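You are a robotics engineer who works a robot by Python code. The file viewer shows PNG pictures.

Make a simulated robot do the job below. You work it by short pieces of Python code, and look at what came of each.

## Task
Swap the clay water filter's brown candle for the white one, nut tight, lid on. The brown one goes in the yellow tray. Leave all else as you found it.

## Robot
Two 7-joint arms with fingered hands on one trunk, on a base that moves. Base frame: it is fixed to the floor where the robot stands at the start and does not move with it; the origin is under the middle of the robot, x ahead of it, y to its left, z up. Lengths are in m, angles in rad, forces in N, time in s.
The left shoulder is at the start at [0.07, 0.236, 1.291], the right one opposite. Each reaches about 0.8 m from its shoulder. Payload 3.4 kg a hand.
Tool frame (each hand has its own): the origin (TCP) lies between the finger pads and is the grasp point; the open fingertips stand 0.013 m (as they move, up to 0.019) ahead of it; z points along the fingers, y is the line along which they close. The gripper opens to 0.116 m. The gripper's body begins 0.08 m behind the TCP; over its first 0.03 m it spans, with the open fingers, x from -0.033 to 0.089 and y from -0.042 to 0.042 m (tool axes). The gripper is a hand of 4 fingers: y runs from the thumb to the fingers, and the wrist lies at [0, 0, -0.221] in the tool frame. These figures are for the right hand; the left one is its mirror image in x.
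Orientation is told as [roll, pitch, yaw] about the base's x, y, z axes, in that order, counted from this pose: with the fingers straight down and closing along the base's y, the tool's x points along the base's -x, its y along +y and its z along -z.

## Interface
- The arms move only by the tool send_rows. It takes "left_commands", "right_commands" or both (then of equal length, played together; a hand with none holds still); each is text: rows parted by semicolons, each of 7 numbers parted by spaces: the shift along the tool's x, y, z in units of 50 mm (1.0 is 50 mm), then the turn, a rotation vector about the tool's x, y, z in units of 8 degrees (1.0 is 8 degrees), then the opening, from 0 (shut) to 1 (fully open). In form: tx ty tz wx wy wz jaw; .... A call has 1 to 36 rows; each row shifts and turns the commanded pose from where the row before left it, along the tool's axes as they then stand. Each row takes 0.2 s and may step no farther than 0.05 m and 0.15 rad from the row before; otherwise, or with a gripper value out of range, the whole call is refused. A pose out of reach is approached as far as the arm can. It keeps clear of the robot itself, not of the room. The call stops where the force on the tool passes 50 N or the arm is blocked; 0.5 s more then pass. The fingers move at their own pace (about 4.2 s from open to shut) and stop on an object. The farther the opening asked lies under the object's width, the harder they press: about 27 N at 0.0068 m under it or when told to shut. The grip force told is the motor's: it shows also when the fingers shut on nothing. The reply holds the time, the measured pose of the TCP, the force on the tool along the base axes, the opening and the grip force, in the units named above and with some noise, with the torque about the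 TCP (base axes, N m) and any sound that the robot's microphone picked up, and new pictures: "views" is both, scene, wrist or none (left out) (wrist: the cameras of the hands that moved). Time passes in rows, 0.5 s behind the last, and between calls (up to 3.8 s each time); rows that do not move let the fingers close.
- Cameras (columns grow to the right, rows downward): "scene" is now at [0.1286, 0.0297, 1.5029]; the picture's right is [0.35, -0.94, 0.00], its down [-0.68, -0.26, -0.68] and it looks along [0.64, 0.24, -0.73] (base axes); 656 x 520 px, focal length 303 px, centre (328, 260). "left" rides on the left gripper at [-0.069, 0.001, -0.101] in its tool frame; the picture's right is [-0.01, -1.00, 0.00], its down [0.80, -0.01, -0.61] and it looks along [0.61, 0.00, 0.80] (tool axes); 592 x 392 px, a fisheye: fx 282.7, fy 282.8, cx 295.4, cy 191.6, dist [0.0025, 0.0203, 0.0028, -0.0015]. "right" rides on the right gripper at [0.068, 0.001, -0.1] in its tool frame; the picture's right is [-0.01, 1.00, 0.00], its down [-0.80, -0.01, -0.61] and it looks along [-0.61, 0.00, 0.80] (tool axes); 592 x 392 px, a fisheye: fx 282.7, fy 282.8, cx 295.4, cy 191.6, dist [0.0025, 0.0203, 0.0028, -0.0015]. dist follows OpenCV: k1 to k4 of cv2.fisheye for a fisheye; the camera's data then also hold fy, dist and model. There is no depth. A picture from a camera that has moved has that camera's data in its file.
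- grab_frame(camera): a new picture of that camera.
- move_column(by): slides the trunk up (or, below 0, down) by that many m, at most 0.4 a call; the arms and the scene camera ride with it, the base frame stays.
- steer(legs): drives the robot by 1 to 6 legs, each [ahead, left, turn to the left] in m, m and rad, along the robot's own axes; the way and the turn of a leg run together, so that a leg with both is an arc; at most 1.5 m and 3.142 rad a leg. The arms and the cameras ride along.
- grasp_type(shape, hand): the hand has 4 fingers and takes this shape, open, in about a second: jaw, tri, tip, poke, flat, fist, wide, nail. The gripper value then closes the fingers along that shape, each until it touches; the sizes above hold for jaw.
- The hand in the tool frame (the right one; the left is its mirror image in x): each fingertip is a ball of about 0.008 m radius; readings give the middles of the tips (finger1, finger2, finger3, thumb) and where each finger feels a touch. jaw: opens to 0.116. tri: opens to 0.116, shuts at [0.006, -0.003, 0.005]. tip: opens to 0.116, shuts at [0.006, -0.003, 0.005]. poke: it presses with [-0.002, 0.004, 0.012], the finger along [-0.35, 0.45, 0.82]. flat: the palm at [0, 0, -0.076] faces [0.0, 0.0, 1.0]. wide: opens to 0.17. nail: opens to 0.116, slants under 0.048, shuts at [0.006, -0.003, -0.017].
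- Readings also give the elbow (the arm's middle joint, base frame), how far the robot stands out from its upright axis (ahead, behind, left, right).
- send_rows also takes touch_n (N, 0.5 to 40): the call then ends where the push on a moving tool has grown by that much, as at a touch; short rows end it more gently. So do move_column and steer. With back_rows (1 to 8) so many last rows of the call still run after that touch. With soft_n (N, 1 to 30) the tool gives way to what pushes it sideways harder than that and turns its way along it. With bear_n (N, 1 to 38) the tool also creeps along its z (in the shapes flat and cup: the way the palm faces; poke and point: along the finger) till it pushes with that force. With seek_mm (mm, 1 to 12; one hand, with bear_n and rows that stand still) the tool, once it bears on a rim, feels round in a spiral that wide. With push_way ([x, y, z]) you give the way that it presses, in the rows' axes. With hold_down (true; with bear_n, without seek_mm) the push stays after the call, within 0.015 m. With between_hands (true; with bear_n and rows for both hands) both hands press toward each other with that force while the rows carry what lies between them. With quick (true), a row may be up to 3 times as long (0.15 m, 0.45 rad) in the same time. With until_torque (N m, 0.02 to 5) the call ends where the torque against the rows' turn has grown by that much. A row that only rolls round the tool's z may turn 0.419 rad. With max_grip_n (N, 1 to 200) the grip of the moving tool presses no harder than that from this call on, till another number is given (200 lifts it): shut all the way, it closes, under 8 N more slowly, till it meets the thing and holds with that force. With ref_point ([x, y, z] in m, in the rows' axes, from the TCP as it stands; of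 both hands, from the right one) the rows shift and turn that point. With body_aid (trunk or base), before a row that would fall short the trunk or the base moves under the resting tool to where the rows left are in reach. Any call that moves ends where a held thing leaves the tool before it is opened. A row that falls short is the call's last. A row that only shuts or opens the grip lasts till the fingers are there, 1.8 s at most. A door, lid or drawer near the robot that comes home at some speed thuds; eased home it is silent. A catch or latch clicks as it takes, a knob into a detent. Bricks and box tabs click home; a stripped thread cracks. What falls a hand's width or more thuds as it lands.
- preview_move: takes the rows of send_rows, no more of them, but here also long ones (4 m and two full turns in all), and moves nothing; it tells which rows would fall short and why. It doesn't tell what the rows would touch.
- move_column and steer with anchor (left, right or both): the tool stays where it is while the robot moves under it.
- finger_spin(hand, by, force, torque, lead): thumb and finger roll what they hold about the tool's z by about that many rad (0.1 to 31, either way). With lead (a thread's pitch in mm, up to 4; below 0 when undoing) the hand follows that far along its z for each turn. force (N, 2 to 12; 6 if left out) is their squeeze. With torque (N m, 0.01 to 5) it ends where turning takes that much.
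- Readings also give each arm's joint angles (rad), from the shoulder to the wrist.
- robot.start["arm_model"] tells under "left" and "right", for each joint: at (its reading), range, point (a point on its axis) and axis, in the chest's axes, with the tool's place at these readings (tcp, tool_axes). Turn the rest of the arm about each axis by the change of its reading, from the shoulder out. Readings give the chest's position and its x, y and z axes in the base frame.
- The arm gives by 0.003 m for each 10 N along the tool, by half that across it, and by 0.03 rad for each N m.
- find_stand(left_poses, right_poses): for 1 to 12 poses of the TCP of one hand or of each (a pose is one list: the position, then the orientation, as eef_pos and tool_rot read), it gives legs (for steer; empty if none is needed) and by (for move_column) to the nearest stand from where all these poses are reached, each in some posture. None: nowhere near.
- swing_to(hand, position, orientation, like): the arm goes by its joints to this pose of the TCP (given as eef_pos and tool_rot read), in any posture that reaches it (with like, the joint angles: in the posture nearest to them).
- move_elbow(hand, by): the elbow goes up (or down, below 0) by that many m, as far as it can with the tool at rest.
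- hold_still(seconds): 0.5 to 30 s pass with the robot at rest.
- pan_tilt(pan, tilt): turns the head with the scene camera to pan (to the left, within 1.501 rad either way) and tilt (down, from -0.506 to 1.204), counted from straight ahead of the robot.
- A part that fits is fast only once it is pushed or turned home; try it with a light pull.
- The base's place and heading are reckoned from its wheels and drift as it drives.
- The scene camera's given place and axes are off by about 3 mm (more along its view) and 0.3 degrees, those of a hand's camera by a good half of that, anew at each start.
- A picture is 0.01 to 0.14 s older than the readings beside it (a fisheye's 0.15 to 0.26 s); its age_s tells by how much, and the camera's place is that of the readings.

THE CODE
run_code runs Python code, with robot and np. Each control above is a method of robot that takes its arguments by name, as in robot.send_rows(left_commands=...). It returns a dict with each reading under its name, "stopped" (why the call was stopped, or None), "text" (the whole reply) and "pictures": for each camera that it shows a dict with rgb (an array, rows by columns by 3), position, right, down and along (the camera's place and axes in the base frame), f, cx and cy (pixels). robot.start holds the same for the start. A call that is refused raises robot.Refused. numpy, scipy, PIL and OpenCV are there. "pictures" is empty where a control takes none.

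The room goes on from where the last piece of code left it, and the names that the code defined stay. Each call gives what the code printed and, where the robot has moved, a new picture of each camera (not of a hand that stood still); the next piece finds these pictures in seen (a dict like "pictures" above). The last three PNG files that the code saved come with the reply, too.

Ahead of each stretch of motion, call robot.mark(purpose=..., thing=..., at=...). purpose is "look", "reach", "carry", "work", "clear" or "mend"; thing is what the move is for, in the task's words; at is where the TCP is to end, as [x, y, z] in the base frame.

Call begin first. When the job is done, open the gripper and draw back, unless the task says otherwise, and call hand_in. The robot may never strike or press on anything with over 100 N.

Request:
begin()

```text
The code runs in /workdir/runs/start0.
t: 0.0
left_eef_pos: [0.3744, 0.2941, 1.1174]
left_tool_rot: [-0.001, 0.002, 0.001]
left_contact_force: [0.5, 0.2, 0.4]
left_wrist_torque: [-0.02, -0.04, -0.05]
left_gripper_width: 0.1159
left_finger_force: 0.1
left_shape: jaw
left_fingertips: [[-0.0192, 0.066, 0.0046], [0.0196, 0.0659, 0.0054], [0.0185, -0.0662, 0.0053], [-0.0187, -0.0659, 0.0048]]
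left_joint angles: [0.792, 1.22, -0.546, 2.217, -1.607, 1.936, -0.712]
left_elbow: [0.165, 0.4909, 1.2316]
right_eef_pos: [0.4113, -0.0197, 1.1429]
right_tool_rot: [0.0, -0.002, 0.001]
right_contact_force: [-0.3, -0.2, 0.4]
right_wrist_torque: [0.0, 0.03, 0.02]
right_gripper_width: 0.1158
right_finger_force: 0.0
right_shape: jaw
right_fingertips: [[0.0189, 0.0661, 0.0049], [-0.019, 0.0655, 0.0051], [-0.0196, -0.0665, 0.0048], [0.0185, -0.0657, 0.0048]]
right_joint angles: [1.407, 0.321, -1.171, 1.787, 1.484, -1.941, -0.154]
right_elbow: [0.3359, -0.295, 1.2594]
trunk travel left (down, up): [-0.798, 0.142]
robot x, y, heading: [-0.0029, 0.0021, 0.0]
stands out: [0.47, 0.263, 0.564, 0.36]
chest position: [0.0035, 0.0018, 1.2915]
chest axes: [[1.0, 0.0, -0.0025], [0.0, 1.0, -0.0011], [0.0025, 0.0011, 1.0]]
head pan, tilt: [0.358, 0.815]
at 0 s; pictures: scene, right, left
```

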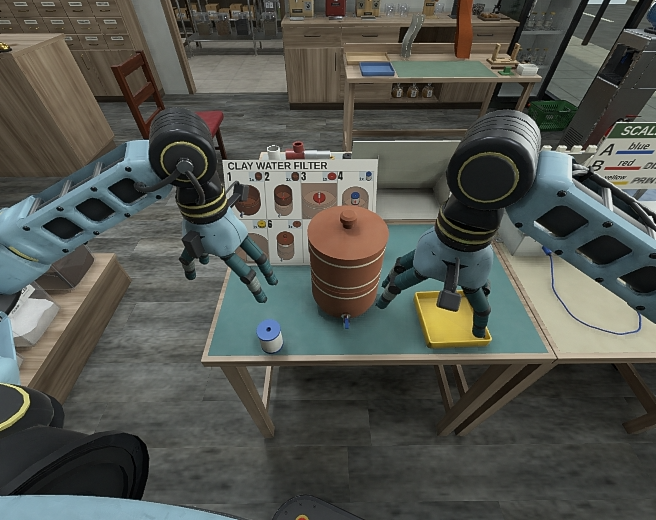

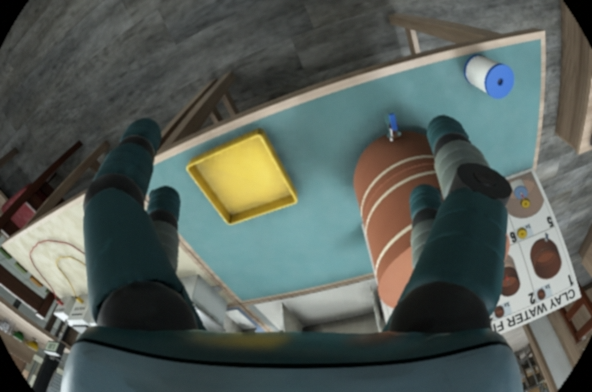

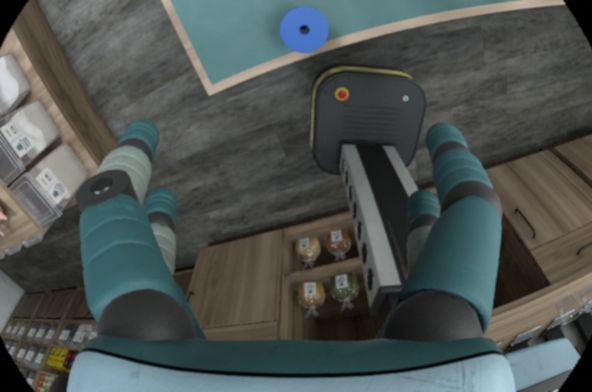

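```python
from PIL import Image
import json
s=robot.start
print(s.keys())
for k,p in s['pictures'].items():
    print(k,{a:(np.round(b,4).tolist() if not isinstance(b,str) else b) for a,b in p.items() if a!='rgb'})
print(s['arm_model'])
def crop(p,box,z,name):
    im=Image.fromarray(p['rgb'] if isinstance(p,dict) else p).crop(box)
    im=im.resize((int(im.width*z),int(im.height*z)),Image.LANCZOS); im.save(name)
P0=s['pictures']
crop(P0['scene'],(210,145,400,275),6,'a.png')
crop(P0['scene'],(190,190,560,380),3.5,'b.png')
crop(P0['right'],(340,20,592,350),4,'c.png')
```

```text
dict_keys(['stopped', 'text', 't', 'left_eef_pos', 'left_tool_rot', 'left_contact_force', 'left_wrist_torque', 'left_gripper_width', 'left_finger_force', 'left_shape', 'left_fingertips', 'left_joint angles', 'left_elbow', 'right_eef_pos', 'right_tool_rot', 'right_contact_force', 'right_wrist_torque', 'right_gripper_width', 'right_finger_force', 'right_shape', 'right_fingertips', 'right_joint angles', 'right_elbow', 'trunk travel left (down, up)', 'robot x, y, heading', 'stands out', 'chest position', 'chest axes', 'head pan, tilt', 'pictures', 'arm_model'])
scene {'position': [0.1286, 0.0297, 1.5029], 'right': [0.3507, -0.9365, 0.0001], 'down': [-0.6832, -0.2559, -0.684], 'along': [0.6405, 0.2398, -0.7295], 'f': 302.9, 'cx': 328.0, 'cy': 260.0, 'age_s': 0.086}
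right {'position': [0.3425, -0.021, 1.2436], 'right': [0.0084, 1.0, -0.0008], 'down': [0.7956, -0.0062, 0.6059], 'along': [0.6059, -0.0057, -0.7956], 'f': 282.7, 'cx': 295.4, 'cy': 191.6, 'fy': 282.8, 'dist': [0.0025, 0.0203, 0.0028, -0.0015], 'model': 'fisheye', 'age_s': 0.238}
left {'position': [0.4438, 0.2917, 1.2178], 'right': [0.0087, -1.0, 0.0015], 'down': [-0.7949, -0.0059, 0.6067], 'along': [-0.6067, -0.0065, -0.7949], 'f': 282.7, 'cx': 295.4, 'cy': 191.6, 'fy': 282.8, 'dist': [0.0025, 0.0203, 0.0028, -0.0015], 'model': 'fisheye', 'age_s': 0.184}
{'left': {'at': [0.79186, 1.21911, -0.54664, 2.21622, -1.60832, 1.9354, -0.71122], 'range': [[-1.15192, 2.96706], [-0.40143, 2.56563], [-2.56563, 2.56563], [0.03491, 2.51327], [-2.86234, 2.86234], [-2.00713, 2.00713], [-3.00197, 3.00197]], 'point': [[0.0667, 0.1678, 0.0004], [0.0667, 0.2347, 0.0005], [0.0869, 0.3117, -0.0192], [0.1611, 0.4864, -0.0575], [0.2421, 0.436, -0.0237], [0.3677, 0.2899, 0.0503], [0.3679, 0.29, -0.0047]], 'axis': [[0.0, -1.0, -0.0011], [0.7007, -0.0008, 0.7134], [-0.2457, -0.9391, 0.2403], [0.208, -0.2932, -0.9331], [-0.6085, 0.7081, -0.3582], [0.7575, 0.6528, 0.0038], [-0.004, -0.0013, 1.0]], 'slides': [False, False, False, False, False, False, False], 'tcp': [0.3686, 0.2902, -0.1712], 'tool_axes': [[-1.0, 0.0, -0.004], [0.0, 1.0, 0.0013], [0.004, 0.0013, -1.0]]}, 'right': {'at': [1.40586, 0.32166, -1.17042, 1.78652, 1.48318, -1.94116, -0.15429], 'range': [[-1.15192, 2.96706], [-0.40143, 2.56563], [-2.56563, 2.56563], [0.03491, 2.51327], [-2.86234, 2.86234], [-2.00713, 2.00713], [-3.00197, 3.00197]], 'point': [[0.0667, -0.1706, 0.0001], [0.0667, -0.2375, 0.0], [0.1436, -0.2634, -0.0126], [0.3328, -0.2989, -0.0323], [0.375, -0.2129, 0.0008], [0.4042, -0.0229, 0.0758], [0.4044, -0.0229, 0.0208]],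 'axis': [[0.0, -1.0, -0.0011], [-0.1616, 0.0011, -0.9869], [0.9362, -0.316, -0.1537], [0.0272, -0.3708, 0.9283], [0.1417, 0.9207, 0.3636], [0.9881, -0.1537, 0.004], [0.0042, 0.0011, -1.0]], 'slides': [False, False, False, False, False, False, False], 'tcp': [0.4052, -0.0227, -0.1456], 'tool_axes': [[-1.0, 0.0, -0.0042], [0.0, 1.0, 0.0011], [0.0042, 0.0011, -1.0]]}}
at 0 s; pictures: a.png, b.png, c.png
```

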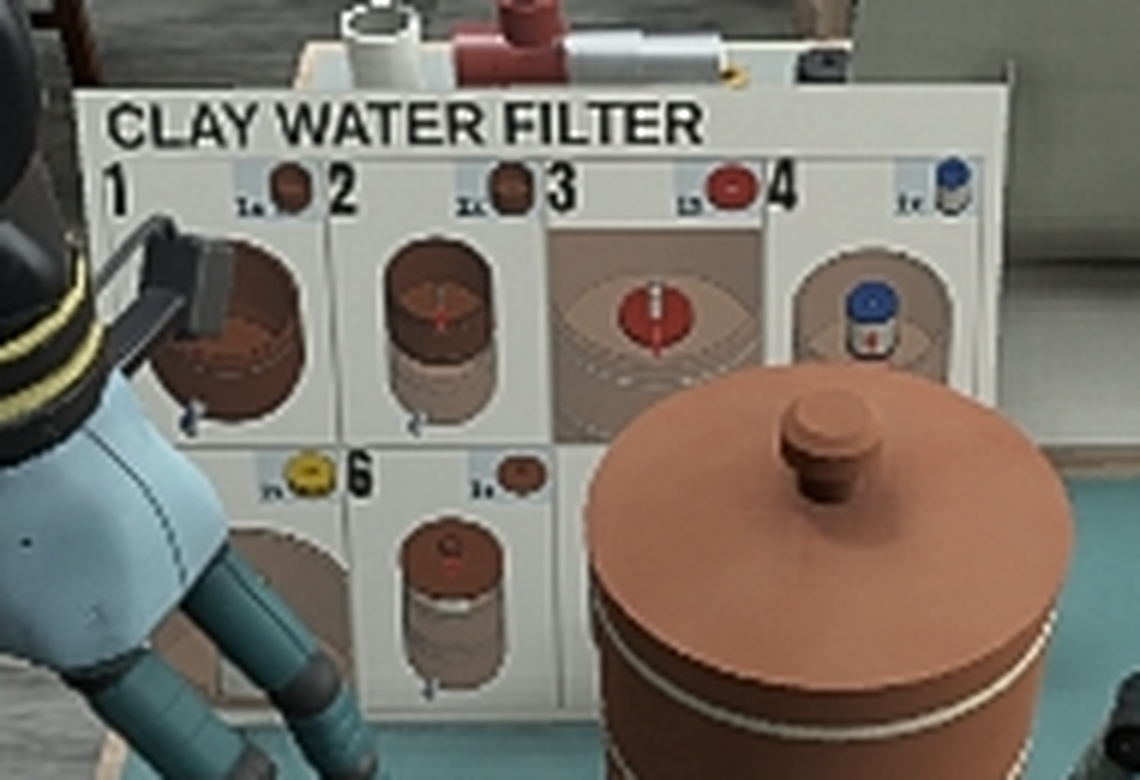

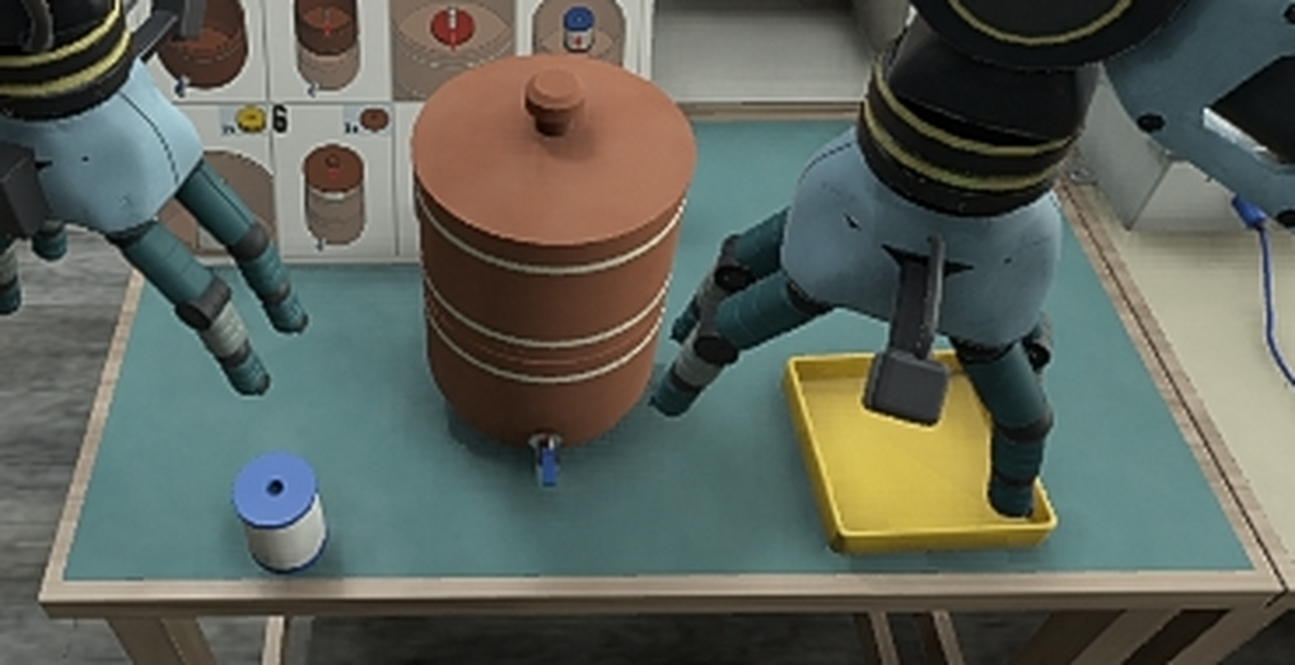

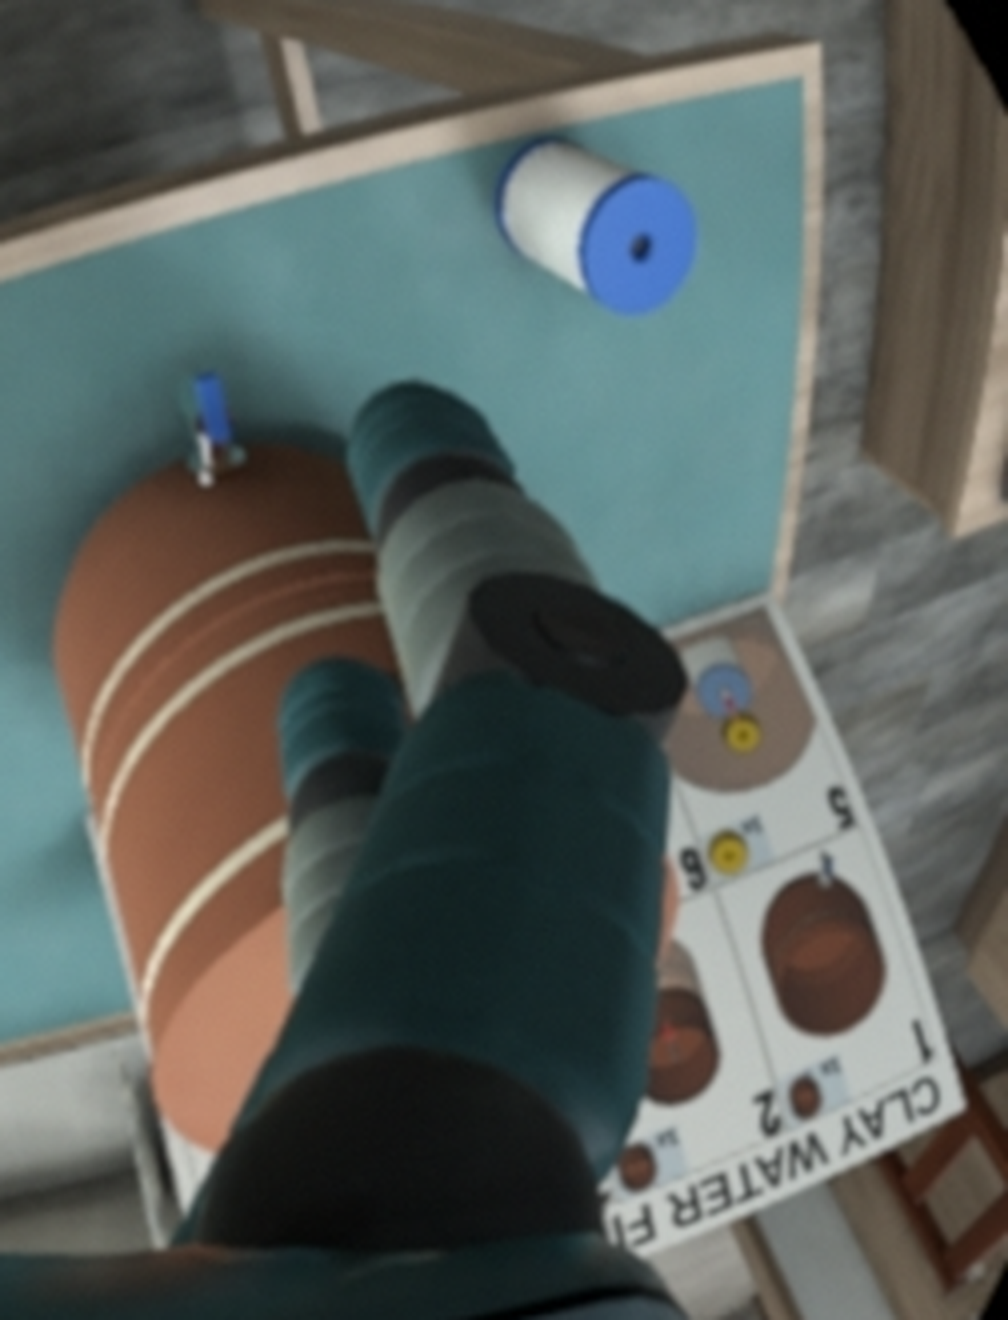

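```python
import cv2
from scipy.spatial.transform import Rotation as Ro
from scipy.optimize import least_squares
np.set_printoptions(precision=4,suppress=True,linewidth=160)
def ray(p,u,v):
    R=np.array([p['right'],p['down'],p['along']]).T
    if p.get('model')=='fisheye':
        x=(u-p['cx'])/p['f']; y=(v-p['cy'])/p['fy']; td=np.hypot(x,y); k=p['dist']; t=td
        for _ in range(20):
            t=t-(t*(1+k[0]*t**2+k[1]*t**4+k[2]*t**6+k[3]*t**8)-td)/(1+3*k[0]*t**2+5*k[1]*t**4+7*k[2]*t**6+9*k[3]*t**8)
        d=np.array([np.sin(t)*x/max(td,1e-9),np.sin(t)*y/max(td,1e-9),np.cos(t)])
    else:
        d=np.array([(u-p['cx'])/p['f'],(v-p['cy'])/p['f'],1.]); d/=np.linalg.norm(d)
    return np.array(p['position']),R@d
def proj(p,X):
    X=np.atleast_2d(X); R=np.array([p['right'],p['down'],p['along']])
    c=(X-np.array(p['position']))@R.T
    if p.get('model')=='fisheye':
        r=np.hypot(c[:,0],c[:,1]); t=np.arctan2(r,c[:,2]); k=p['dist']
        td=t*(1+k[0]*t**2+k[1]*t**4+k[2]*t**6+k[3]*t**8)
        return np.c_[p['cx']+p['f']*td*c[:,0]/np.maximum(r,1e-9),p['cy']+p['fy']*td*c[:,1]/np.maximum(r,1e-9)]
    return np.c_[p['cx']+p['f']*c[:,0]/c[:,2],p['cy']+p['f']*c[:,1]/c[:,2]]
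def tri(*obs):
    A=np.zeros((3,3));b=np.zeros(3);rs=[]
    for p,u,v in obs:
        o,d=ray(p,u,v);M=np.eye(3)-np.outer(d,d);A+=M;b+=M@o;rs.append((o,M))
    X=np.linalg.solve(A,b)
    return X,[round(float(np.linalg.norm(M@(X-o))),4) for o,M in rs]
def onz(p,u,v,z):
    o,d=ray(p,u,v);return o+d*(z-o[2])/d[2]
def avg(cam,n=6):
    fs=[robot.grab_frame(camera=cam)['pictures'][cam] for _ in range(n)]
    p=dict(fs[-1]); p['rgb']=np.mean([f['rgb'].astype(float) for f in fs],0).round().astype(np.uint8)
    for k in ('position','right','down','along'): p[k]=np.mean([f[k] for f in fs],0)
    return p
S,Rr,L=P0['scene'],P0['right'],P0['left']
print('candle top',tri((S,190+275/3.5-.5,190+488/3.5-.5),(Rr,340+640/4-.5,20+247/4-.5),(L,304,29.5)))
print('table corner',tri((S,190+40/3.5-.5,190+599/3.5-.5),(Rr,340+820/4-.5,20+42/4-.5),(L,209,95)))
print('tap',tri((S,190+548/3.5-.5,190+484/3.5-.5),(Rr,340+207/4-.5,20+374/4-.5)))
S=avg('scene');Rr=avg('right');L=avg('left')
crop(S,(290,195,400,335),8,'a.png')
crop(Rr,(150,100,330,250),6,'b.png')
crop(L,(260,0,350,70),10,'c.png')
```

```text
candle top (array([0.4158, 0.2824, 0.8859]), [0.0033, 0.0037, 0.0017])
table corner (array([0.3168, 0.42  , 0.8169]), [0.0031, 0.0042, 0.0018])
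tap (array([0.4866, 0.1172, 0.8751]), [0.0039, 0.0039])
at 0 s; pictures: a.png, b.png, c.png
```

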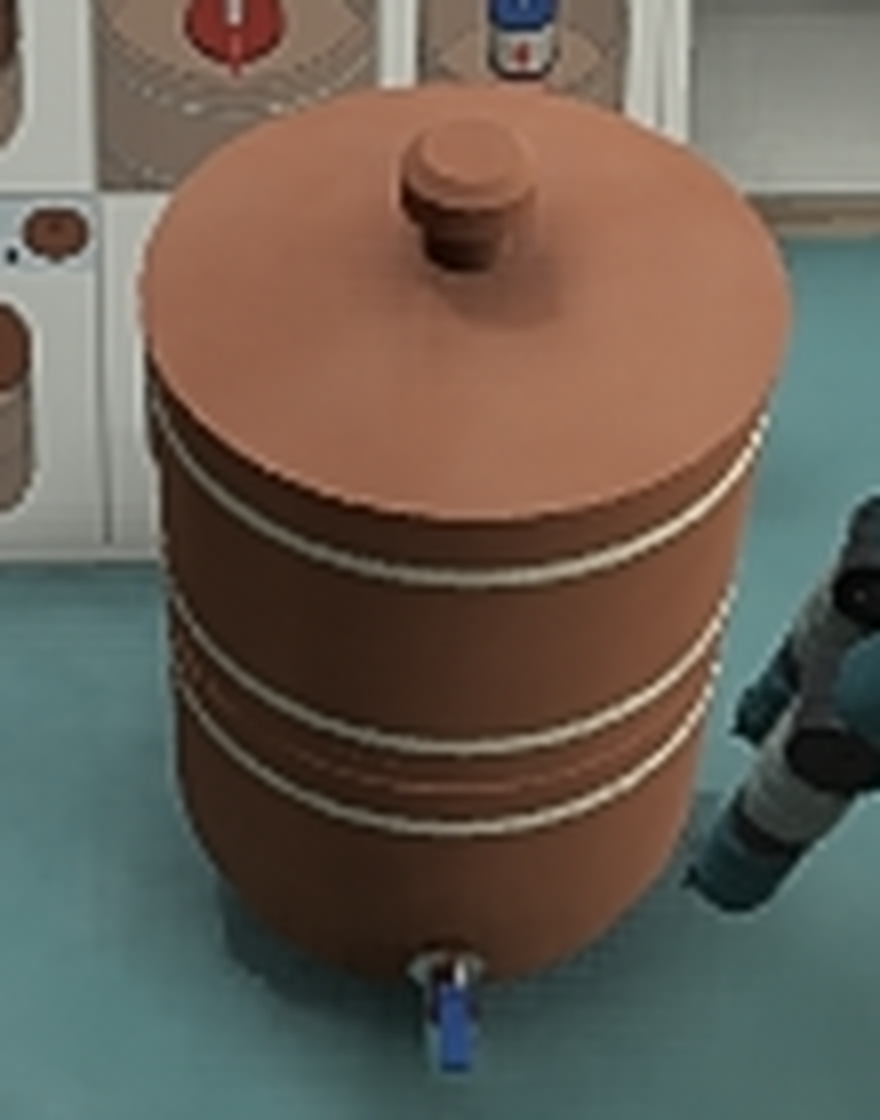

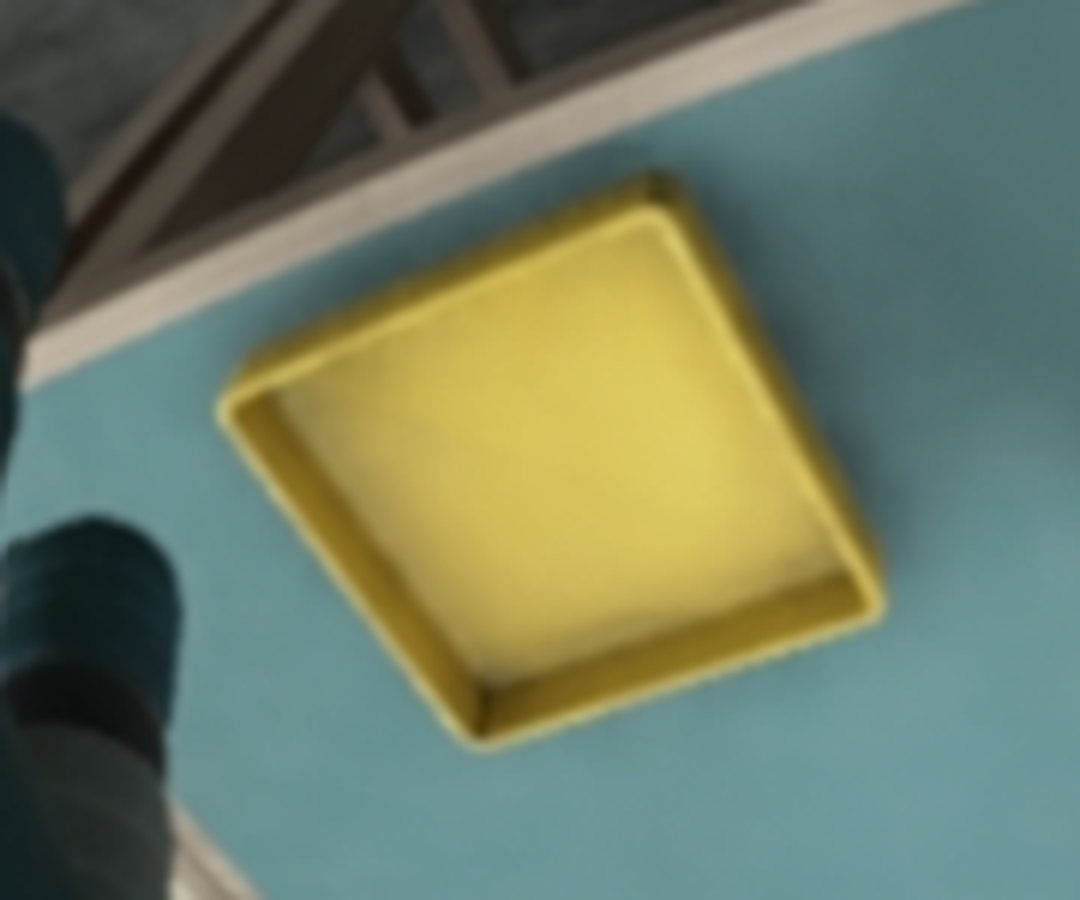

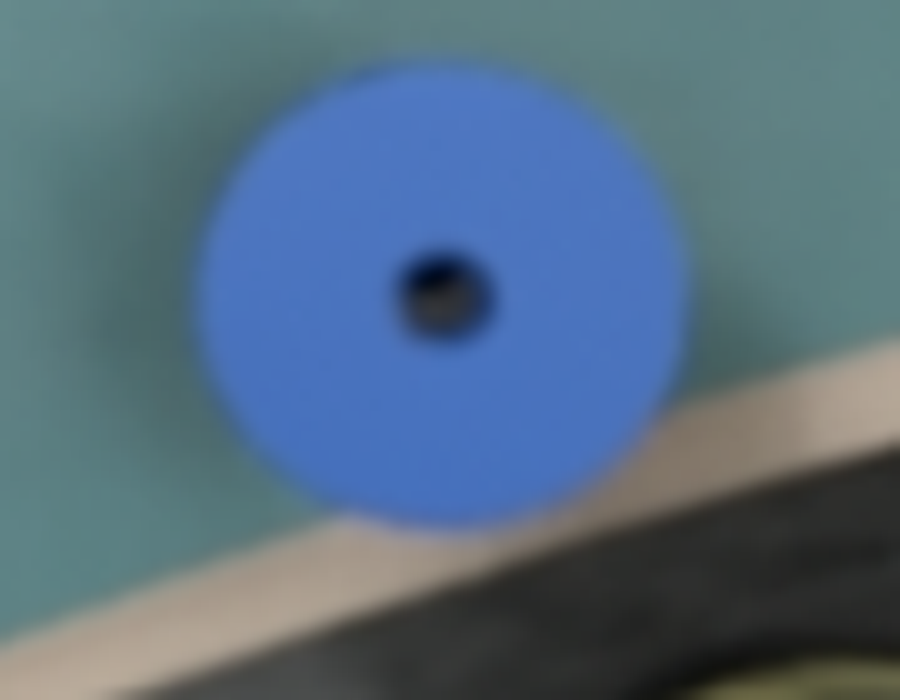

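```python
def cp(box,z,pts): return [(box[0]+u/z-.5,box[1]+v/z-.5) for u,v in pts]
def fitc(obs,x0,fix={}):
    # obs: list of (pic, pts) ; params cx,cy,z,r
    idx=[i for i in range(4) if i not in fix]
    def full(x):
        a=np.array(x0,float);a[idx]=x
        for i in fix:a[i]=fix[i]
        return a
    def f(x):
        a=full(x);r=[]
        for p,pts in obs:
            for u,v in pts:
                X=onz(p,u,v,a[2]);r.append(np.hypot(*(X[:2]-a[:2]))-a[3])
        return np.array(r)
    s=least_squares(f,np.array(x0,float)[idx]);return full(s.x),np.abs(s.fun).max()
bS=(290,195);bR=(340,20)
ring1S=cp(bS,8,[(175,435),(260,523),(370,570),(470,580),(580,566),(690,518),(760,432)])
ring1R=cp(bR,4,[(148,985),(175,922),(225,865),(282,826)])
ring2S=cp(bS,8,[(185,618),(260,695),(360,738),(460,749),(560,736),(660,688),(728,605)])
ring2R=cp(bR,4,[(105,835),(130,760),(200,678),(290,625),(378,607)])
ring3S=cp(bS,8,[(195,718),(270,785),(360,820),(450,829),(550,815),(640,772),(710,692)])
ring3R=cp(bR,4,[(88,750),(120,680),(200,603),(290,556),(370,546)])
lidS=cp(bS,8,[(138,295),(170,390),(250,465),(360,508),(470,521),(600,504),(710,450),(775,370),(793,305),(760,205),(680,135),(560,95),(460,85),(340,97),(230,145),(165,212)])
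lidR=cp(bR,4,[(155,1070),(180,995),(230,940),(282,906),(175,1130),(215,1152)])
for n,a,b,z in [('r1',ring1S,ring1R,1.04),('r2',ring2S,ring2R,.97),('r3',ring3S,ring3R,.93),('lid',lidS,lidR,1.06)]:
    print(n,fitc([(S,a),(Rr,b)],[.6,.16,z,.09]))
print('bottom',fitc([(S,cp(bS,8,[(185,810),(240,900),(330,965),(560,962),(650,885),(690,810)])),(Rr,cp(bR,4,[(58,620),(90,540),(160,475),(280,443),(340,462)]))],[.6,.16,.82,.09]))
print('tray', tri((S,190+835/3.5-.5,190+533/3.5-.5),(Rr,150+658/6-.5,100+208/6-.5)),tri((S,190+786/3.5-.5,190+360/3.5-.5),(Rr,150+880/6-.5,100+610/6-.5)),tri((S,190+1055/3.5-.5,190+527/3.5-.5),(Rr,150+222/6-.5,100+408/6-.5)))
for n,u,v in [('FL',202,361),('FR',556,359),('BR',490,222),('cardL',228,265),('cardR',378,263),('backedge',390,224)]:
    print(n,onz(S,u,v,.817))
```

```text
r1 (array([0.631 , 0.1703, 1.0196, 0.088 ]), np.float64(0.0014053936821012691))
r2 (array([0.6304, 0.1707, 0.9437, 0.0884]), np.float64(0.004784122712504876))
r3 (array([0.6219, 0.1694, 0.9192, 0.0901]), np.float64(0.0044388939718330855))
lid (array([0.6316, 0.1711, 1.0479, 0.0927]), np.float64(0.003648692807237758))
bottom (array([0.6102, 0.1633, 0.8457, 0.0846]), np.float64(0.004206949866457588))
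tray (array([ 0.5078, -0.067 ,  0.8973]), [0.0048, 0.0048]) (array([ 0.7677, -0.0225,  0.7285]), [0.0036, 0.0036]) (array([ 0.5644, -0.1929,  0.8899]), [0.0009, 0.0009])
FL [0.3197 0.4194 0.817 ]
FR [ 0.6189 -0.3653  0.817 ]
BR [ 1.1024 -0.2143  0.817 ]
cardL [0.604  0.5341 0.817 ]
cardR [0.7729 0.1067 0.817 ]
backedge [0.9683 0.1128 0.817 ]
at 0 s; pictures: none, as the robot has not moved
```

```python
botS=cp(bS,8,[(185,810),(240,900),(330,965),(560,962),(650,885),(690,810)]);botR=cp(bR,4,[(58,620),(90,540),(160,475),(280,443),(340,462)])
for z in (.81,.817,.825):
    print(z,fitc([(S,botS)],[.6,.16,.82,.09],{2:z}),fitc([(Rr,botR)],[.6,.16,.82,.09],{2:z}))
for z in (1.04,1.05,1.06):
    print('lid',fitc([(S,lidS)],[.6,.16,.82,.09],{2:z}))
for z in (1.07,1.08,1.09,1.10):
    print('knob',onz(S,*cp(bS,8,[(468,156)])[0],z), np.linalg.norm(onz(S,*cp(bS,8,[(400,180)])[0],z)-onz(S,*cp(bS,8,[(537,183)])[0],z)))
for z in (.84,):
    print([onz(Rr,150+u/6-.5,100+v/6-.5,z) for u,v in [(658,208),(880,610),(222,408),(482,746)]])
    print([onz(S,190+u/3.5-.5,190+v/3.5-.5,z) for u,v in [(835,533),(786,360),(1055,527)]])
print('candle', onz(L,260+19.5-.5,29,.886),onz(L,260+69.2-.5,29,.886))
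for z in (.81,.817,.825):print(onz(Rr,*cp(bR,4,[(510,163)])[0],z),onz(S,190+288/3.5-.5,190+572/3.5-.5,z))
```

```text
0.81 (array([0.6414, 0.1734, 0.81  , 0.0905]), np.float64(0.0018749636896681632)) (array([0.63  , 0.1765, 0.81  , 0.0904]), np.float64(0.0009149328271564339))
0.817 (array([0.6362, 0.1719, 0.817 , 0.0896]), np.float64(0.001856021932762797)) (array([0.6253, 0.1733, 0.817 , 0.0889]), np.float64(0.0009001630229312912))
0.825 (array([0.6303, 0.1703, 0.825 , 0.0886]), np.float64(0.0018343731992454815)) (array([0.62  , 0.1696, 0.825 , 0.0872]), np.float64(0.0008832827272073351))
lid (array([0.6409, 0.1731, 1.04  , 0.0946]), np.float64(0.0026814142257215456))
lid (array([0.6299, 0.17  , 1.05  , 0.0926]), np.float64(0.00262348799083556))
lid (array([0.6188, 0.1669, 1.06  , 0.0905]), np.float64(0.0025655616203539844))
knob [0.6596 0.1797 1.07  ] 0.03863927650187815
knob [0.6473 0.1763 1.08  ] 0.03774670832211657
knob [0.6351 0.1728 1.09  ] 0.03685414014235503
knob [0.6228 0.1693 1.1   ] 0.03596157196259346
[array([ 0.5354, -0.0802,  0.84  ]), array([ 0.672 , -0.0227,  0.84  ]), array([ 0.5947, -0.2163,  0.84  ]), array([ 0.7304, -0.1566,  0.84  ])]
[array([ 0.5433, -0.0709,  0.84  ]), array([ 0.6797, -0.0146,  0.84  ]), array([ 0.6009, -0.2118,  0.84  ])]
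candle [0.4177 0.3092 0.886 ] [0.4187 0.2538 0.886 ]
[0.4011 0.2629 0.81  ] [0.3984 0.2769 0.81  ]
[0.4001 0.2583 0.817 ] [0.3957 0.2744 0.817 ]
[0.3991 0.2531 0.825 ] [0.3926 0.2715 0.825 ]
at 0 s; pictures: none, as the robot has not moved
```

```python
AM=robot.start['arm_model']
R0=np.diag([-1.,1,-1])
def Rt(rpy): return Ro.from_euler('xyz',rpy).as_matrix()@R0
def fk(h,q,allp=False):
    m=AM[h];R=np.eye(3);t=np.zeros(3);pts=[]
    for i in range(7):
        p=np.array(m['point'][i]);a=np.array(m['axis'][i]);a=a/np.linalg.norm(a)
        pts.append(R@p+t)
        Ri=Ro.from_rotvec(a*(q[i]-m['at'][i])).as_matrix()
        t=t+R@(p-Ri@p);R=R@Ri
    out=(R@np.array(m['tcp'])+t,R@np.array(m['tool_axes']).T)
    return out+(pts,) if allp else out
def ik(h,pos,yaw,q0=None):
    m=AM[h];rg=np.array(m['range']);q0=np.array(m['at'] if q0 is None else q0)
    def f(q):
        p,R=fk(h,q);return np.r_[(p-pos)*10,Ro.from_matrix(R@Rt([0,0,yaw]).T).as_rotvec()*2,0.01*(q-q0)]
    s=least_squares(f,np.clip(q0,rg[:,0]+.04,rg[:,1]-.04),bounds=(rg[:,0]+.03,rg[:,1]-.03));return s.x,np.linalg.norm(s.fun[:6])
for dz in (0,0.08):
    for h,n,p,y in [('left','lid up',(.46,-.065,1.13),0),('left','nut',(.46,-.065,1.02),0),('left','lid down',(.445,.16,.87),0),('right','over',(.46,-.065,1.14),0),('right','in',(.46,-.065,1.0),0),('right','tray',(.365,-.335,.87),0),('right','trayup',(.365,-.335,1.12),0),('right','white',(.30,.116,.87),0),('right','whiteup',(.30,.116,1.13),0)]:
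        q,e=ik(h,np.array(p)-[0.006,0,1.2915+dz],y);print(dz,h,n,q.round(2),round(e,3), fk(h,q,True)[2][3]+[0.006,0,1.2915+dz])
print(onz(L,365,68,0.2),onz(L,365,68,0.3))
n=np.array([.934,.356,0])
o,d=ray(S,300,160);print('card top',o+d*(0.757-o@n)/(d@n))
```

```text
0 left lid up [ 1.33 -0.06 -1.08  1.31 -1.96  1.98 -0.34] 0.0 [0.3397 0.1926 1.2415]
0 left nut [ 1.11 -0.03 -1.16  1.31 -2.14  1.82 -0.4 ] 0.0 [0.3221 0.2001 1.1814]
0 left lid down [ 0.67  0.63 -1.05  1.67 -2.26  1.55 -0.71] 0.0 [0.2312 0.3758 1.1171]
0 right over [ 1.41  0.41 -1.17  1.67  1.45 -1.92 -0.36] 0.0 [ 0.3323 -0.3229  1.2608]
0 right in [ 1.2   0.46 -1.35  1.67  1.25 -1.65 -0.4 ] 0.0 [ 0.3157 -0.3331  1.2052]
0 right tray [ 0.93  1.32 -1.53  1.97  1.17 -1.11 -0.83] 0.0 [ 0.1497 -0.4955  1.2357]
0 right trayup [ 1.35  1.5  -1.17  2.21  1.67 -1.72 -0.86] 0.0 [ 0.1192 -0.5085  1.2922]
0 right white [ 0.96 -0.09 -1.68  1.48  0.97 -1.48  0.06] 0.0 [ 0.2932 -0.1855  1.1356]
0 right whiteup [ 1.41 -0.14 -1.28  1.7   1.45 -1.9   0.23] 0.0 [ 0.3375 -0.1716  1.2577]
0.08 left lid up [ 1.16 -0.04 -1.13  1.33 -2.1   1.87 -0.38] 0.0 [0.3277 0.1989 1.2756]
0.08 left nut [ 0.98 -0.04 -1.21  1.21 -2.25  1.67 -0.46] 0.0 [0.305  0.1972 1.2297]
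0.08 left lid down [ 0.61  0.54 -1.11  1.44 -2.34  1.35 -0.78] 0.0 [0.2249 0.3533 1.176 ]
0.08 right over [ 1.28  0.45 -1.27  1.7   1.34 -1.77 -0.38] 0.0 [ 0.3229 -0.3319  1.3074]
0.08 right in [ 1.1   0.43 -1.45  1.57  1.15 -1.49 -0.44] 0.0 [ 0.3066 -0.3261  1.2573]
0.08 right tray [ 0.82  1.16 -1.58  1.74  1.09 -0.95 -0.83] 0.0 [ 0.1709 -0.477   1.2788]
0.08 right trayup [ 1.22  1.51 -1.32  2.22  1.5  -1.51 -0.87] 0.0 [ 0.1156 -0.509   1.3632]
0.08 right white [ 0.84 -0.14 -1.76  1.23  0.89 -1.3  -0.04] 0.0 [ 0.2675 -0.1709  1.1892]
0.08 right whiteup [ 1.26 -0.1  -1.42  1.72  1.29 -1.79  0.19] 0.0 [ 0.3305 -0.1818  1.2936]
[0.2321 0.036  0.2   ] [0.2529 0.0612 0.3   ]
card top [0.6931 0.3079 1.1618]
at 0 s; pictures: none, as the robot has not moved
```

```python
print('leg foot',onz(S,269,437,0),onz(S,446,433,0))
robot.mark(purpose="reach",thing="lid",at=[0.587,0.171,1.2])
r=robot.move_column(by=0.06)
print(r['stopped'],r['right_eef_pos'],r['chest position'])
S1=avg('scene',4);R1=avg('right',4);L1=avg('left',4)
r=robot.steer(legs=[[0.203,0.007,0.364]])
print(r['text'])
```

```text
leg foot [0.3588 0.3926 0.    ] [ 0.6477 -0.3342  0.    ]
None [0.4123, -0.0203, 1.2013] [0.0041, 0.0016, 1.3521]
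t: 3.5
left_eef_pos: [0.4424, 0.4474, 1.1772]
left_tool_rot: [-0.002, 0.001, 0.361]
left_contact_force: [0.6, -0.6, 0.1]
left_wrist_torque: [0.03, 0.02, 0.01]
left_gripper_width: 0.1159
left_finger_force: 0.0
left_shape: jaw
left_fingertips: [[-0.0192, 0.066, 0.0046], [0.0196, 0.0659, 0.0054], [0.0185, -0.0662, 0.0053], [-0.0187, -0.0659, 0.0048]]
left_joint angles: [0.784, 1.222, -0.543, 2.22, -1.607, 1.932, -0.71]
left_elbow: [0.1786, 0.559, 1.2914]
right_eef_pos: [0.5883, 0.1672, 1.2045]
right_tool_rot: [-0.003, 0.0, 0.36]
right_contact_force: [0.2, -0.1, -0.7]
right_wrist_torque: [0.0, 0.02, 0.01]
right_gripper_width: 0.1158
right_finger_force: 0.1
right_shape: jaw
right_fingertips: [[0.0189, 0.0661, 0.0049], [-0.019, 0.0655, 0.0051], [-0.0196, -0.0665, 0.0048], [0.0185, -0.0657, 0.0048]]
right_joint angles: [1.401, 0.323, -1.169, 1.789, 1.48, -1.943, -0.154]
right_elbow: [0.6189, -0.1158, 1.3201]
trunk travel left (down, up): [-0.859, 0.081]
robot x, y, heading: [0.1991, 0.0415, 0.36]
stands out: [0.467, 0.263, 0.563, 0.361]
chest position: [0.1992, 0.0439, 1.3517]
chest axes: [[0.9355, 0.3534, -0.0004], [-0.3534, 0.9355, -0.0002], [0.0003, 0.0004, 1.0]]
head pan, tilt: [0.358, 0.815]
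at 4 s; pictures: scene, right, left
```

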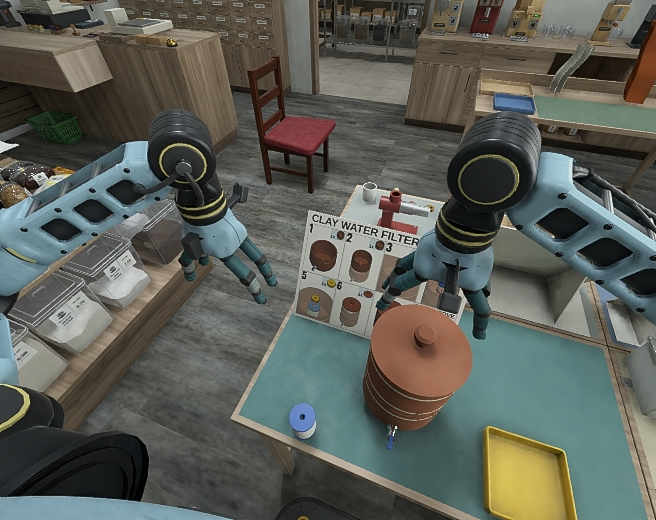

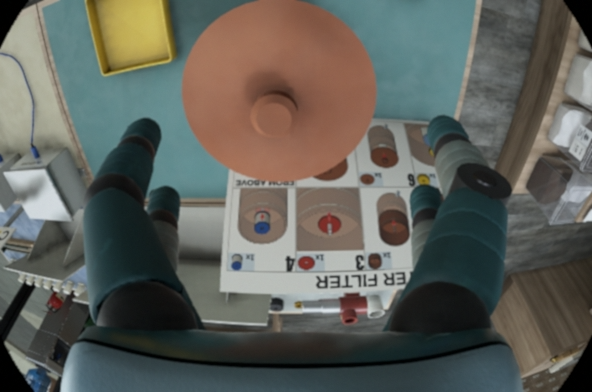

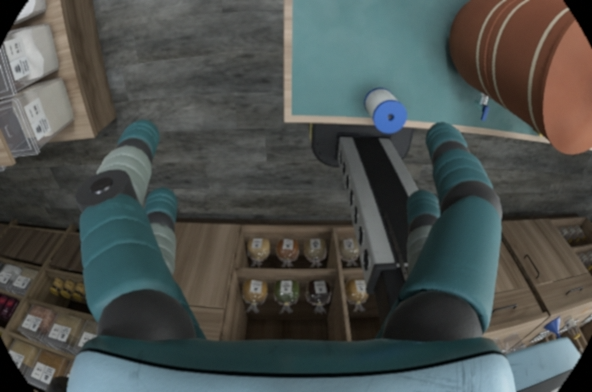

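```python
last=r
S2=avg('scene');R2=avg('right');L2=avg('left')
crop(S2,(355,295,485,455),7,'a.png')
crop(R2,(170,0,400,200),5,'b.png')
crop(L2,(352,0,592,170),5,'c.png')
```

```text
at 4 s; pictures: a.png, b.png, c.png
```

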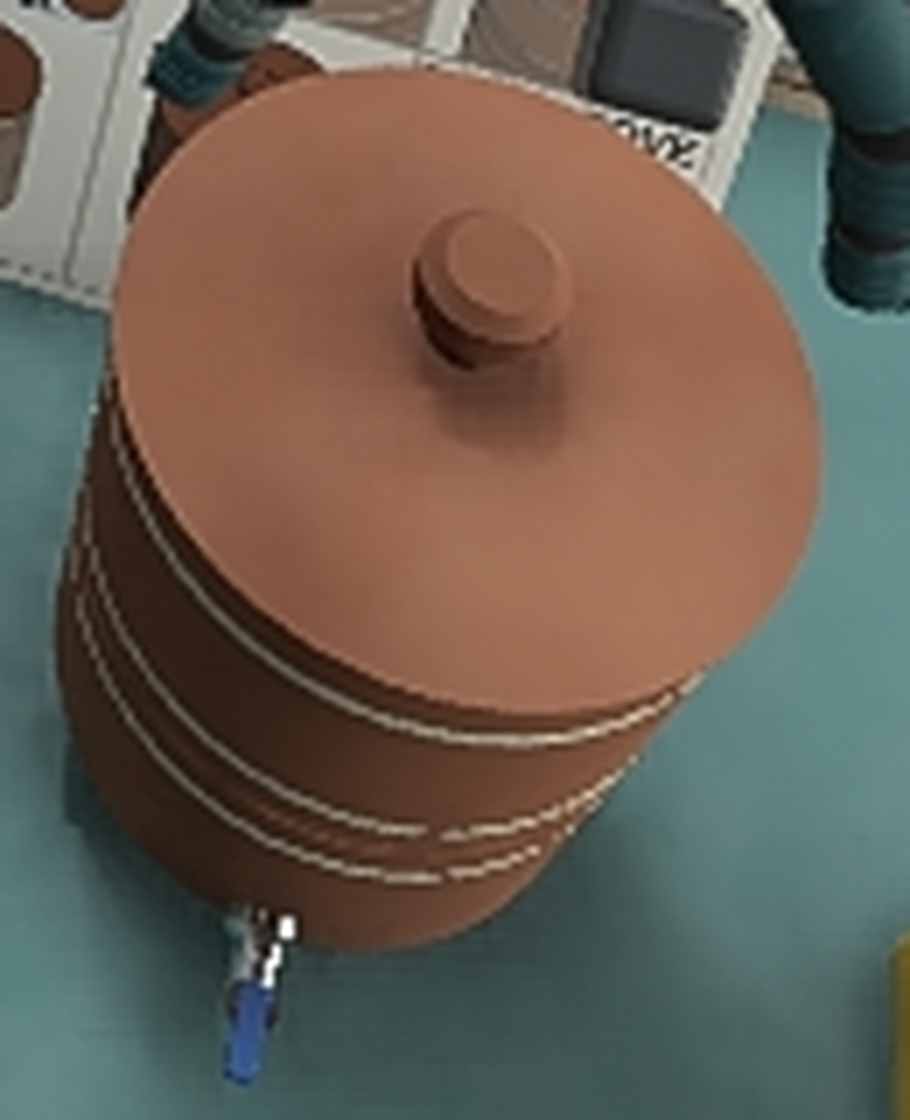

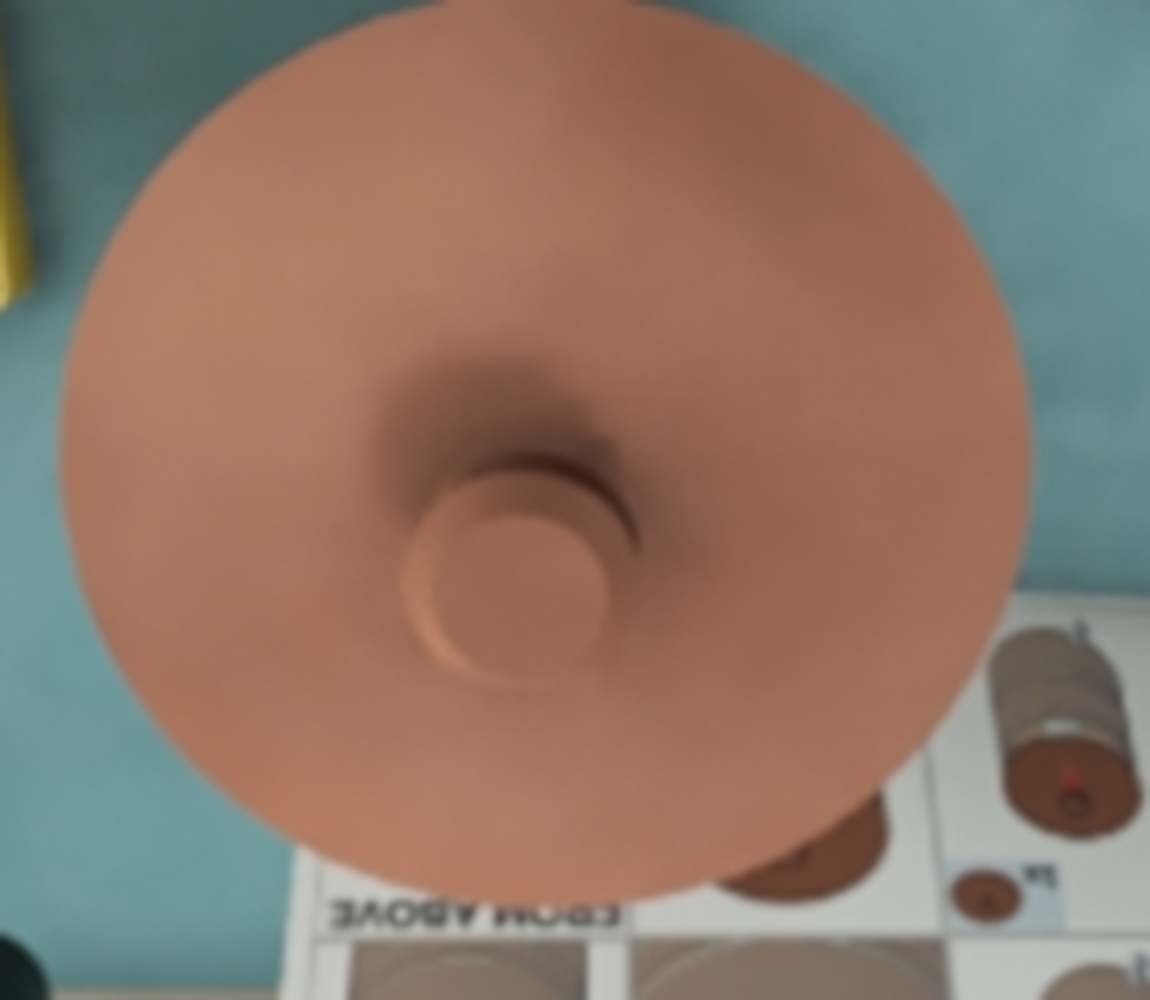

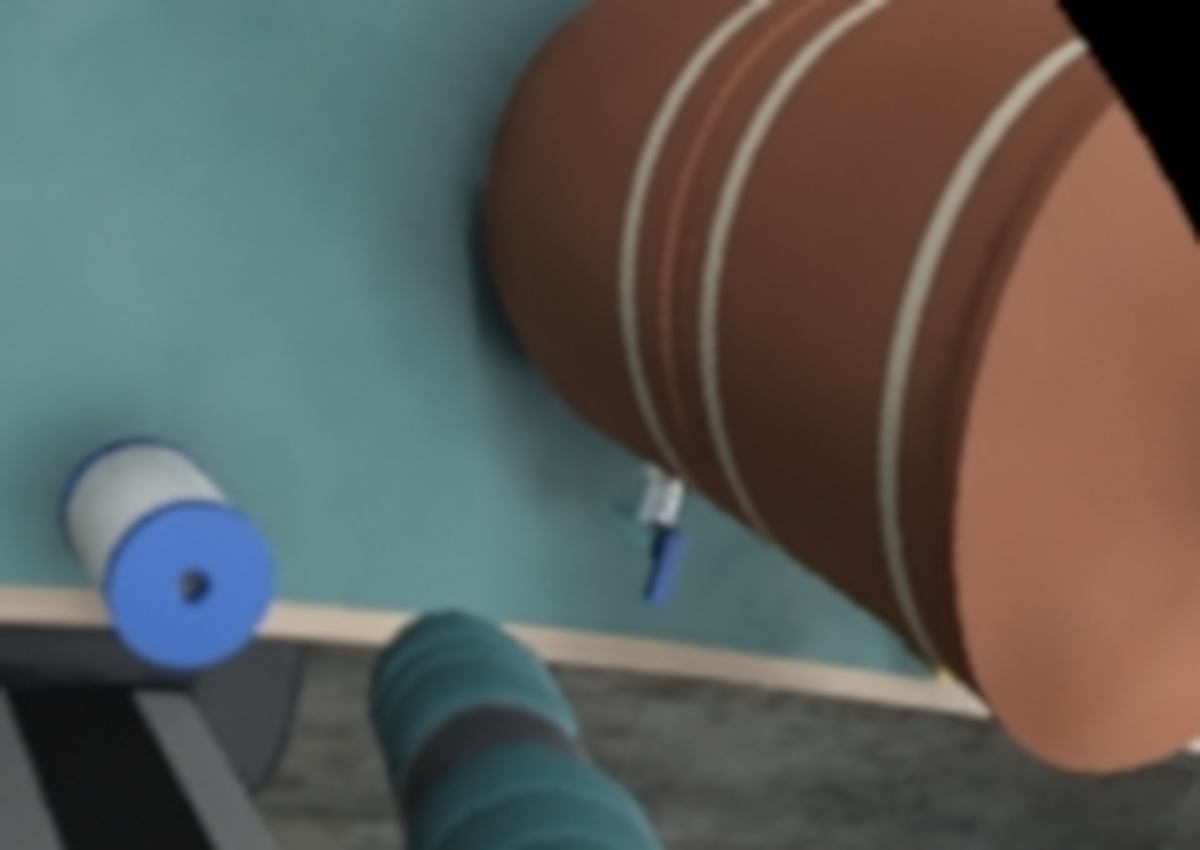

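```python
lS=cp((355,295),7,[(110,320),(140,200),(230,108),(400,66),(560,100),(700,192),(790,320),(824,460),(790,580),(690,675),(540,714),(400,685),(270,610),(170,490),(122,390)])
lR=cp((170,0),5,[(59,450),(100,265),(200,125),(350,25),(720,25),(880,122),(990,275),(1034,460),(1010,610),(920,750),(760,865),(550,908),(330,860),(180,755),(85,610)])
lL=cp((352,0),5,[(1115,105),(1040,205),(985,340),(955,520),(968,660),(1020,745),(1100,773),(1180,750)])
print(fitc([(S2,lS),(R2,lR),(L2,lL)],[.63,.17,1.05,.09]))
print(fitc([(R2,lR),(L2,lL)],[.63,.17,1.05,.09]))
for z in (1.04,1.045,1.05):
    print(z,[fitc([o],[.63,.17,1.05,.09],{2:z})[0] for o in [(S2,lS),(R2,lR),(L2,lL)]])
for z in (1.08,1.085,1.09,1.095):
    print('knob',onz(S2,*cp((355,295),7,[(501,263)])[0],z),onz(R2,*cp((170,0),5,[(520,597)])[0],z),np.linalg.norm(onz(R2,*cp((170,0),5,[(402,583)])[0],z-.005)-onz(R2,*cp((170,0),5,[(640,583)])[0],z-.005)))
print('candle',tri((S2,302.5,416.7),(L2,352+194/5-.5,586/5-.5)))
print('corner',tri((S2,231.5,418),(L2,284,122)))
print('tap',tri((S2,*cp((355,295),7,[(242,1080)])[0]),(L2,*cp((352,0),5,[(657,603)])[0])))
for n,u,v in [('trayBL',484,427),('trayBR',565,450),('tableBR',610,346),('back',490,314),('cardL',294,314)]: print(n,onz(S2,u,v,.84 if 'tray' in n else .817))
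crop(S2,(280,395,330,445),16,'a.png')
```

```text
(array([0.6088, 0.1583, 1.0663, 0.0881]), np.float64(0.004879450193365539))
(array([0.6082, 0.155 , 1.0631, 0.0888]), np.float64(0.002330301832274173))
1.04 [array([0.6272, 0.1643, 1.04  , 0.0929]), array([0.615 , 0.1561, 1.04  , 0.0977]), array([0.6215, 0.1213, 1.04  , 0.0985])]
1.045 [array([0.6242, 0.1638, 1.045 , 0.092 ]), array([0.6133, 0.1558, 1.045 , 0.0959]), array([0.6191, 0.1285, 1.045 , 0.0965])]
1.05 [array([0.6211, 0.1633, 1.05  , 0.0911]), array([0.6116, 0.1555, 1.05  , 0.094 ]), array([0.6167, 0.1358, 1.05  , 0.0944])]
knob [0.6316 0.1648 1.08  ] [0.6188 0.1568 1.08  ] 0.04152540805191891
knob [0.6282 0.1643 1.085 ] [0.6167 0.1565 1.085 ] 0.04062150278304823
knob [0.6249 0.1638 1.09  ] [0.6146 0.1562 1.09  ] 0.03971759751417754
knob [0.6215 0.1633 1.095 ] [0.6125 0.1559 1.095 ] 0.03881369224530689
candle (array([0.4164, 0.2799, 0.8899]), [0.0001, 0.0001])
corner (array([0.3188, 0.4166, 0.8216]), [0.0016, 0.0016])
tap (array([0.4872, 0.1145, 0.8817]), [0.0005, 0.0005])
trayBL [ 0.6685 -0.0173  0.84  ]
trayBR [ 0.7364 -0.16    0.84  ]
tableBR [ 1.0949 -0.1978  0.817 ]
back [0.9834 0.0821 0.817 ]
cardL [0.6086 0.5098 0.817 ]
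at 4 s; pictures: a.png
```

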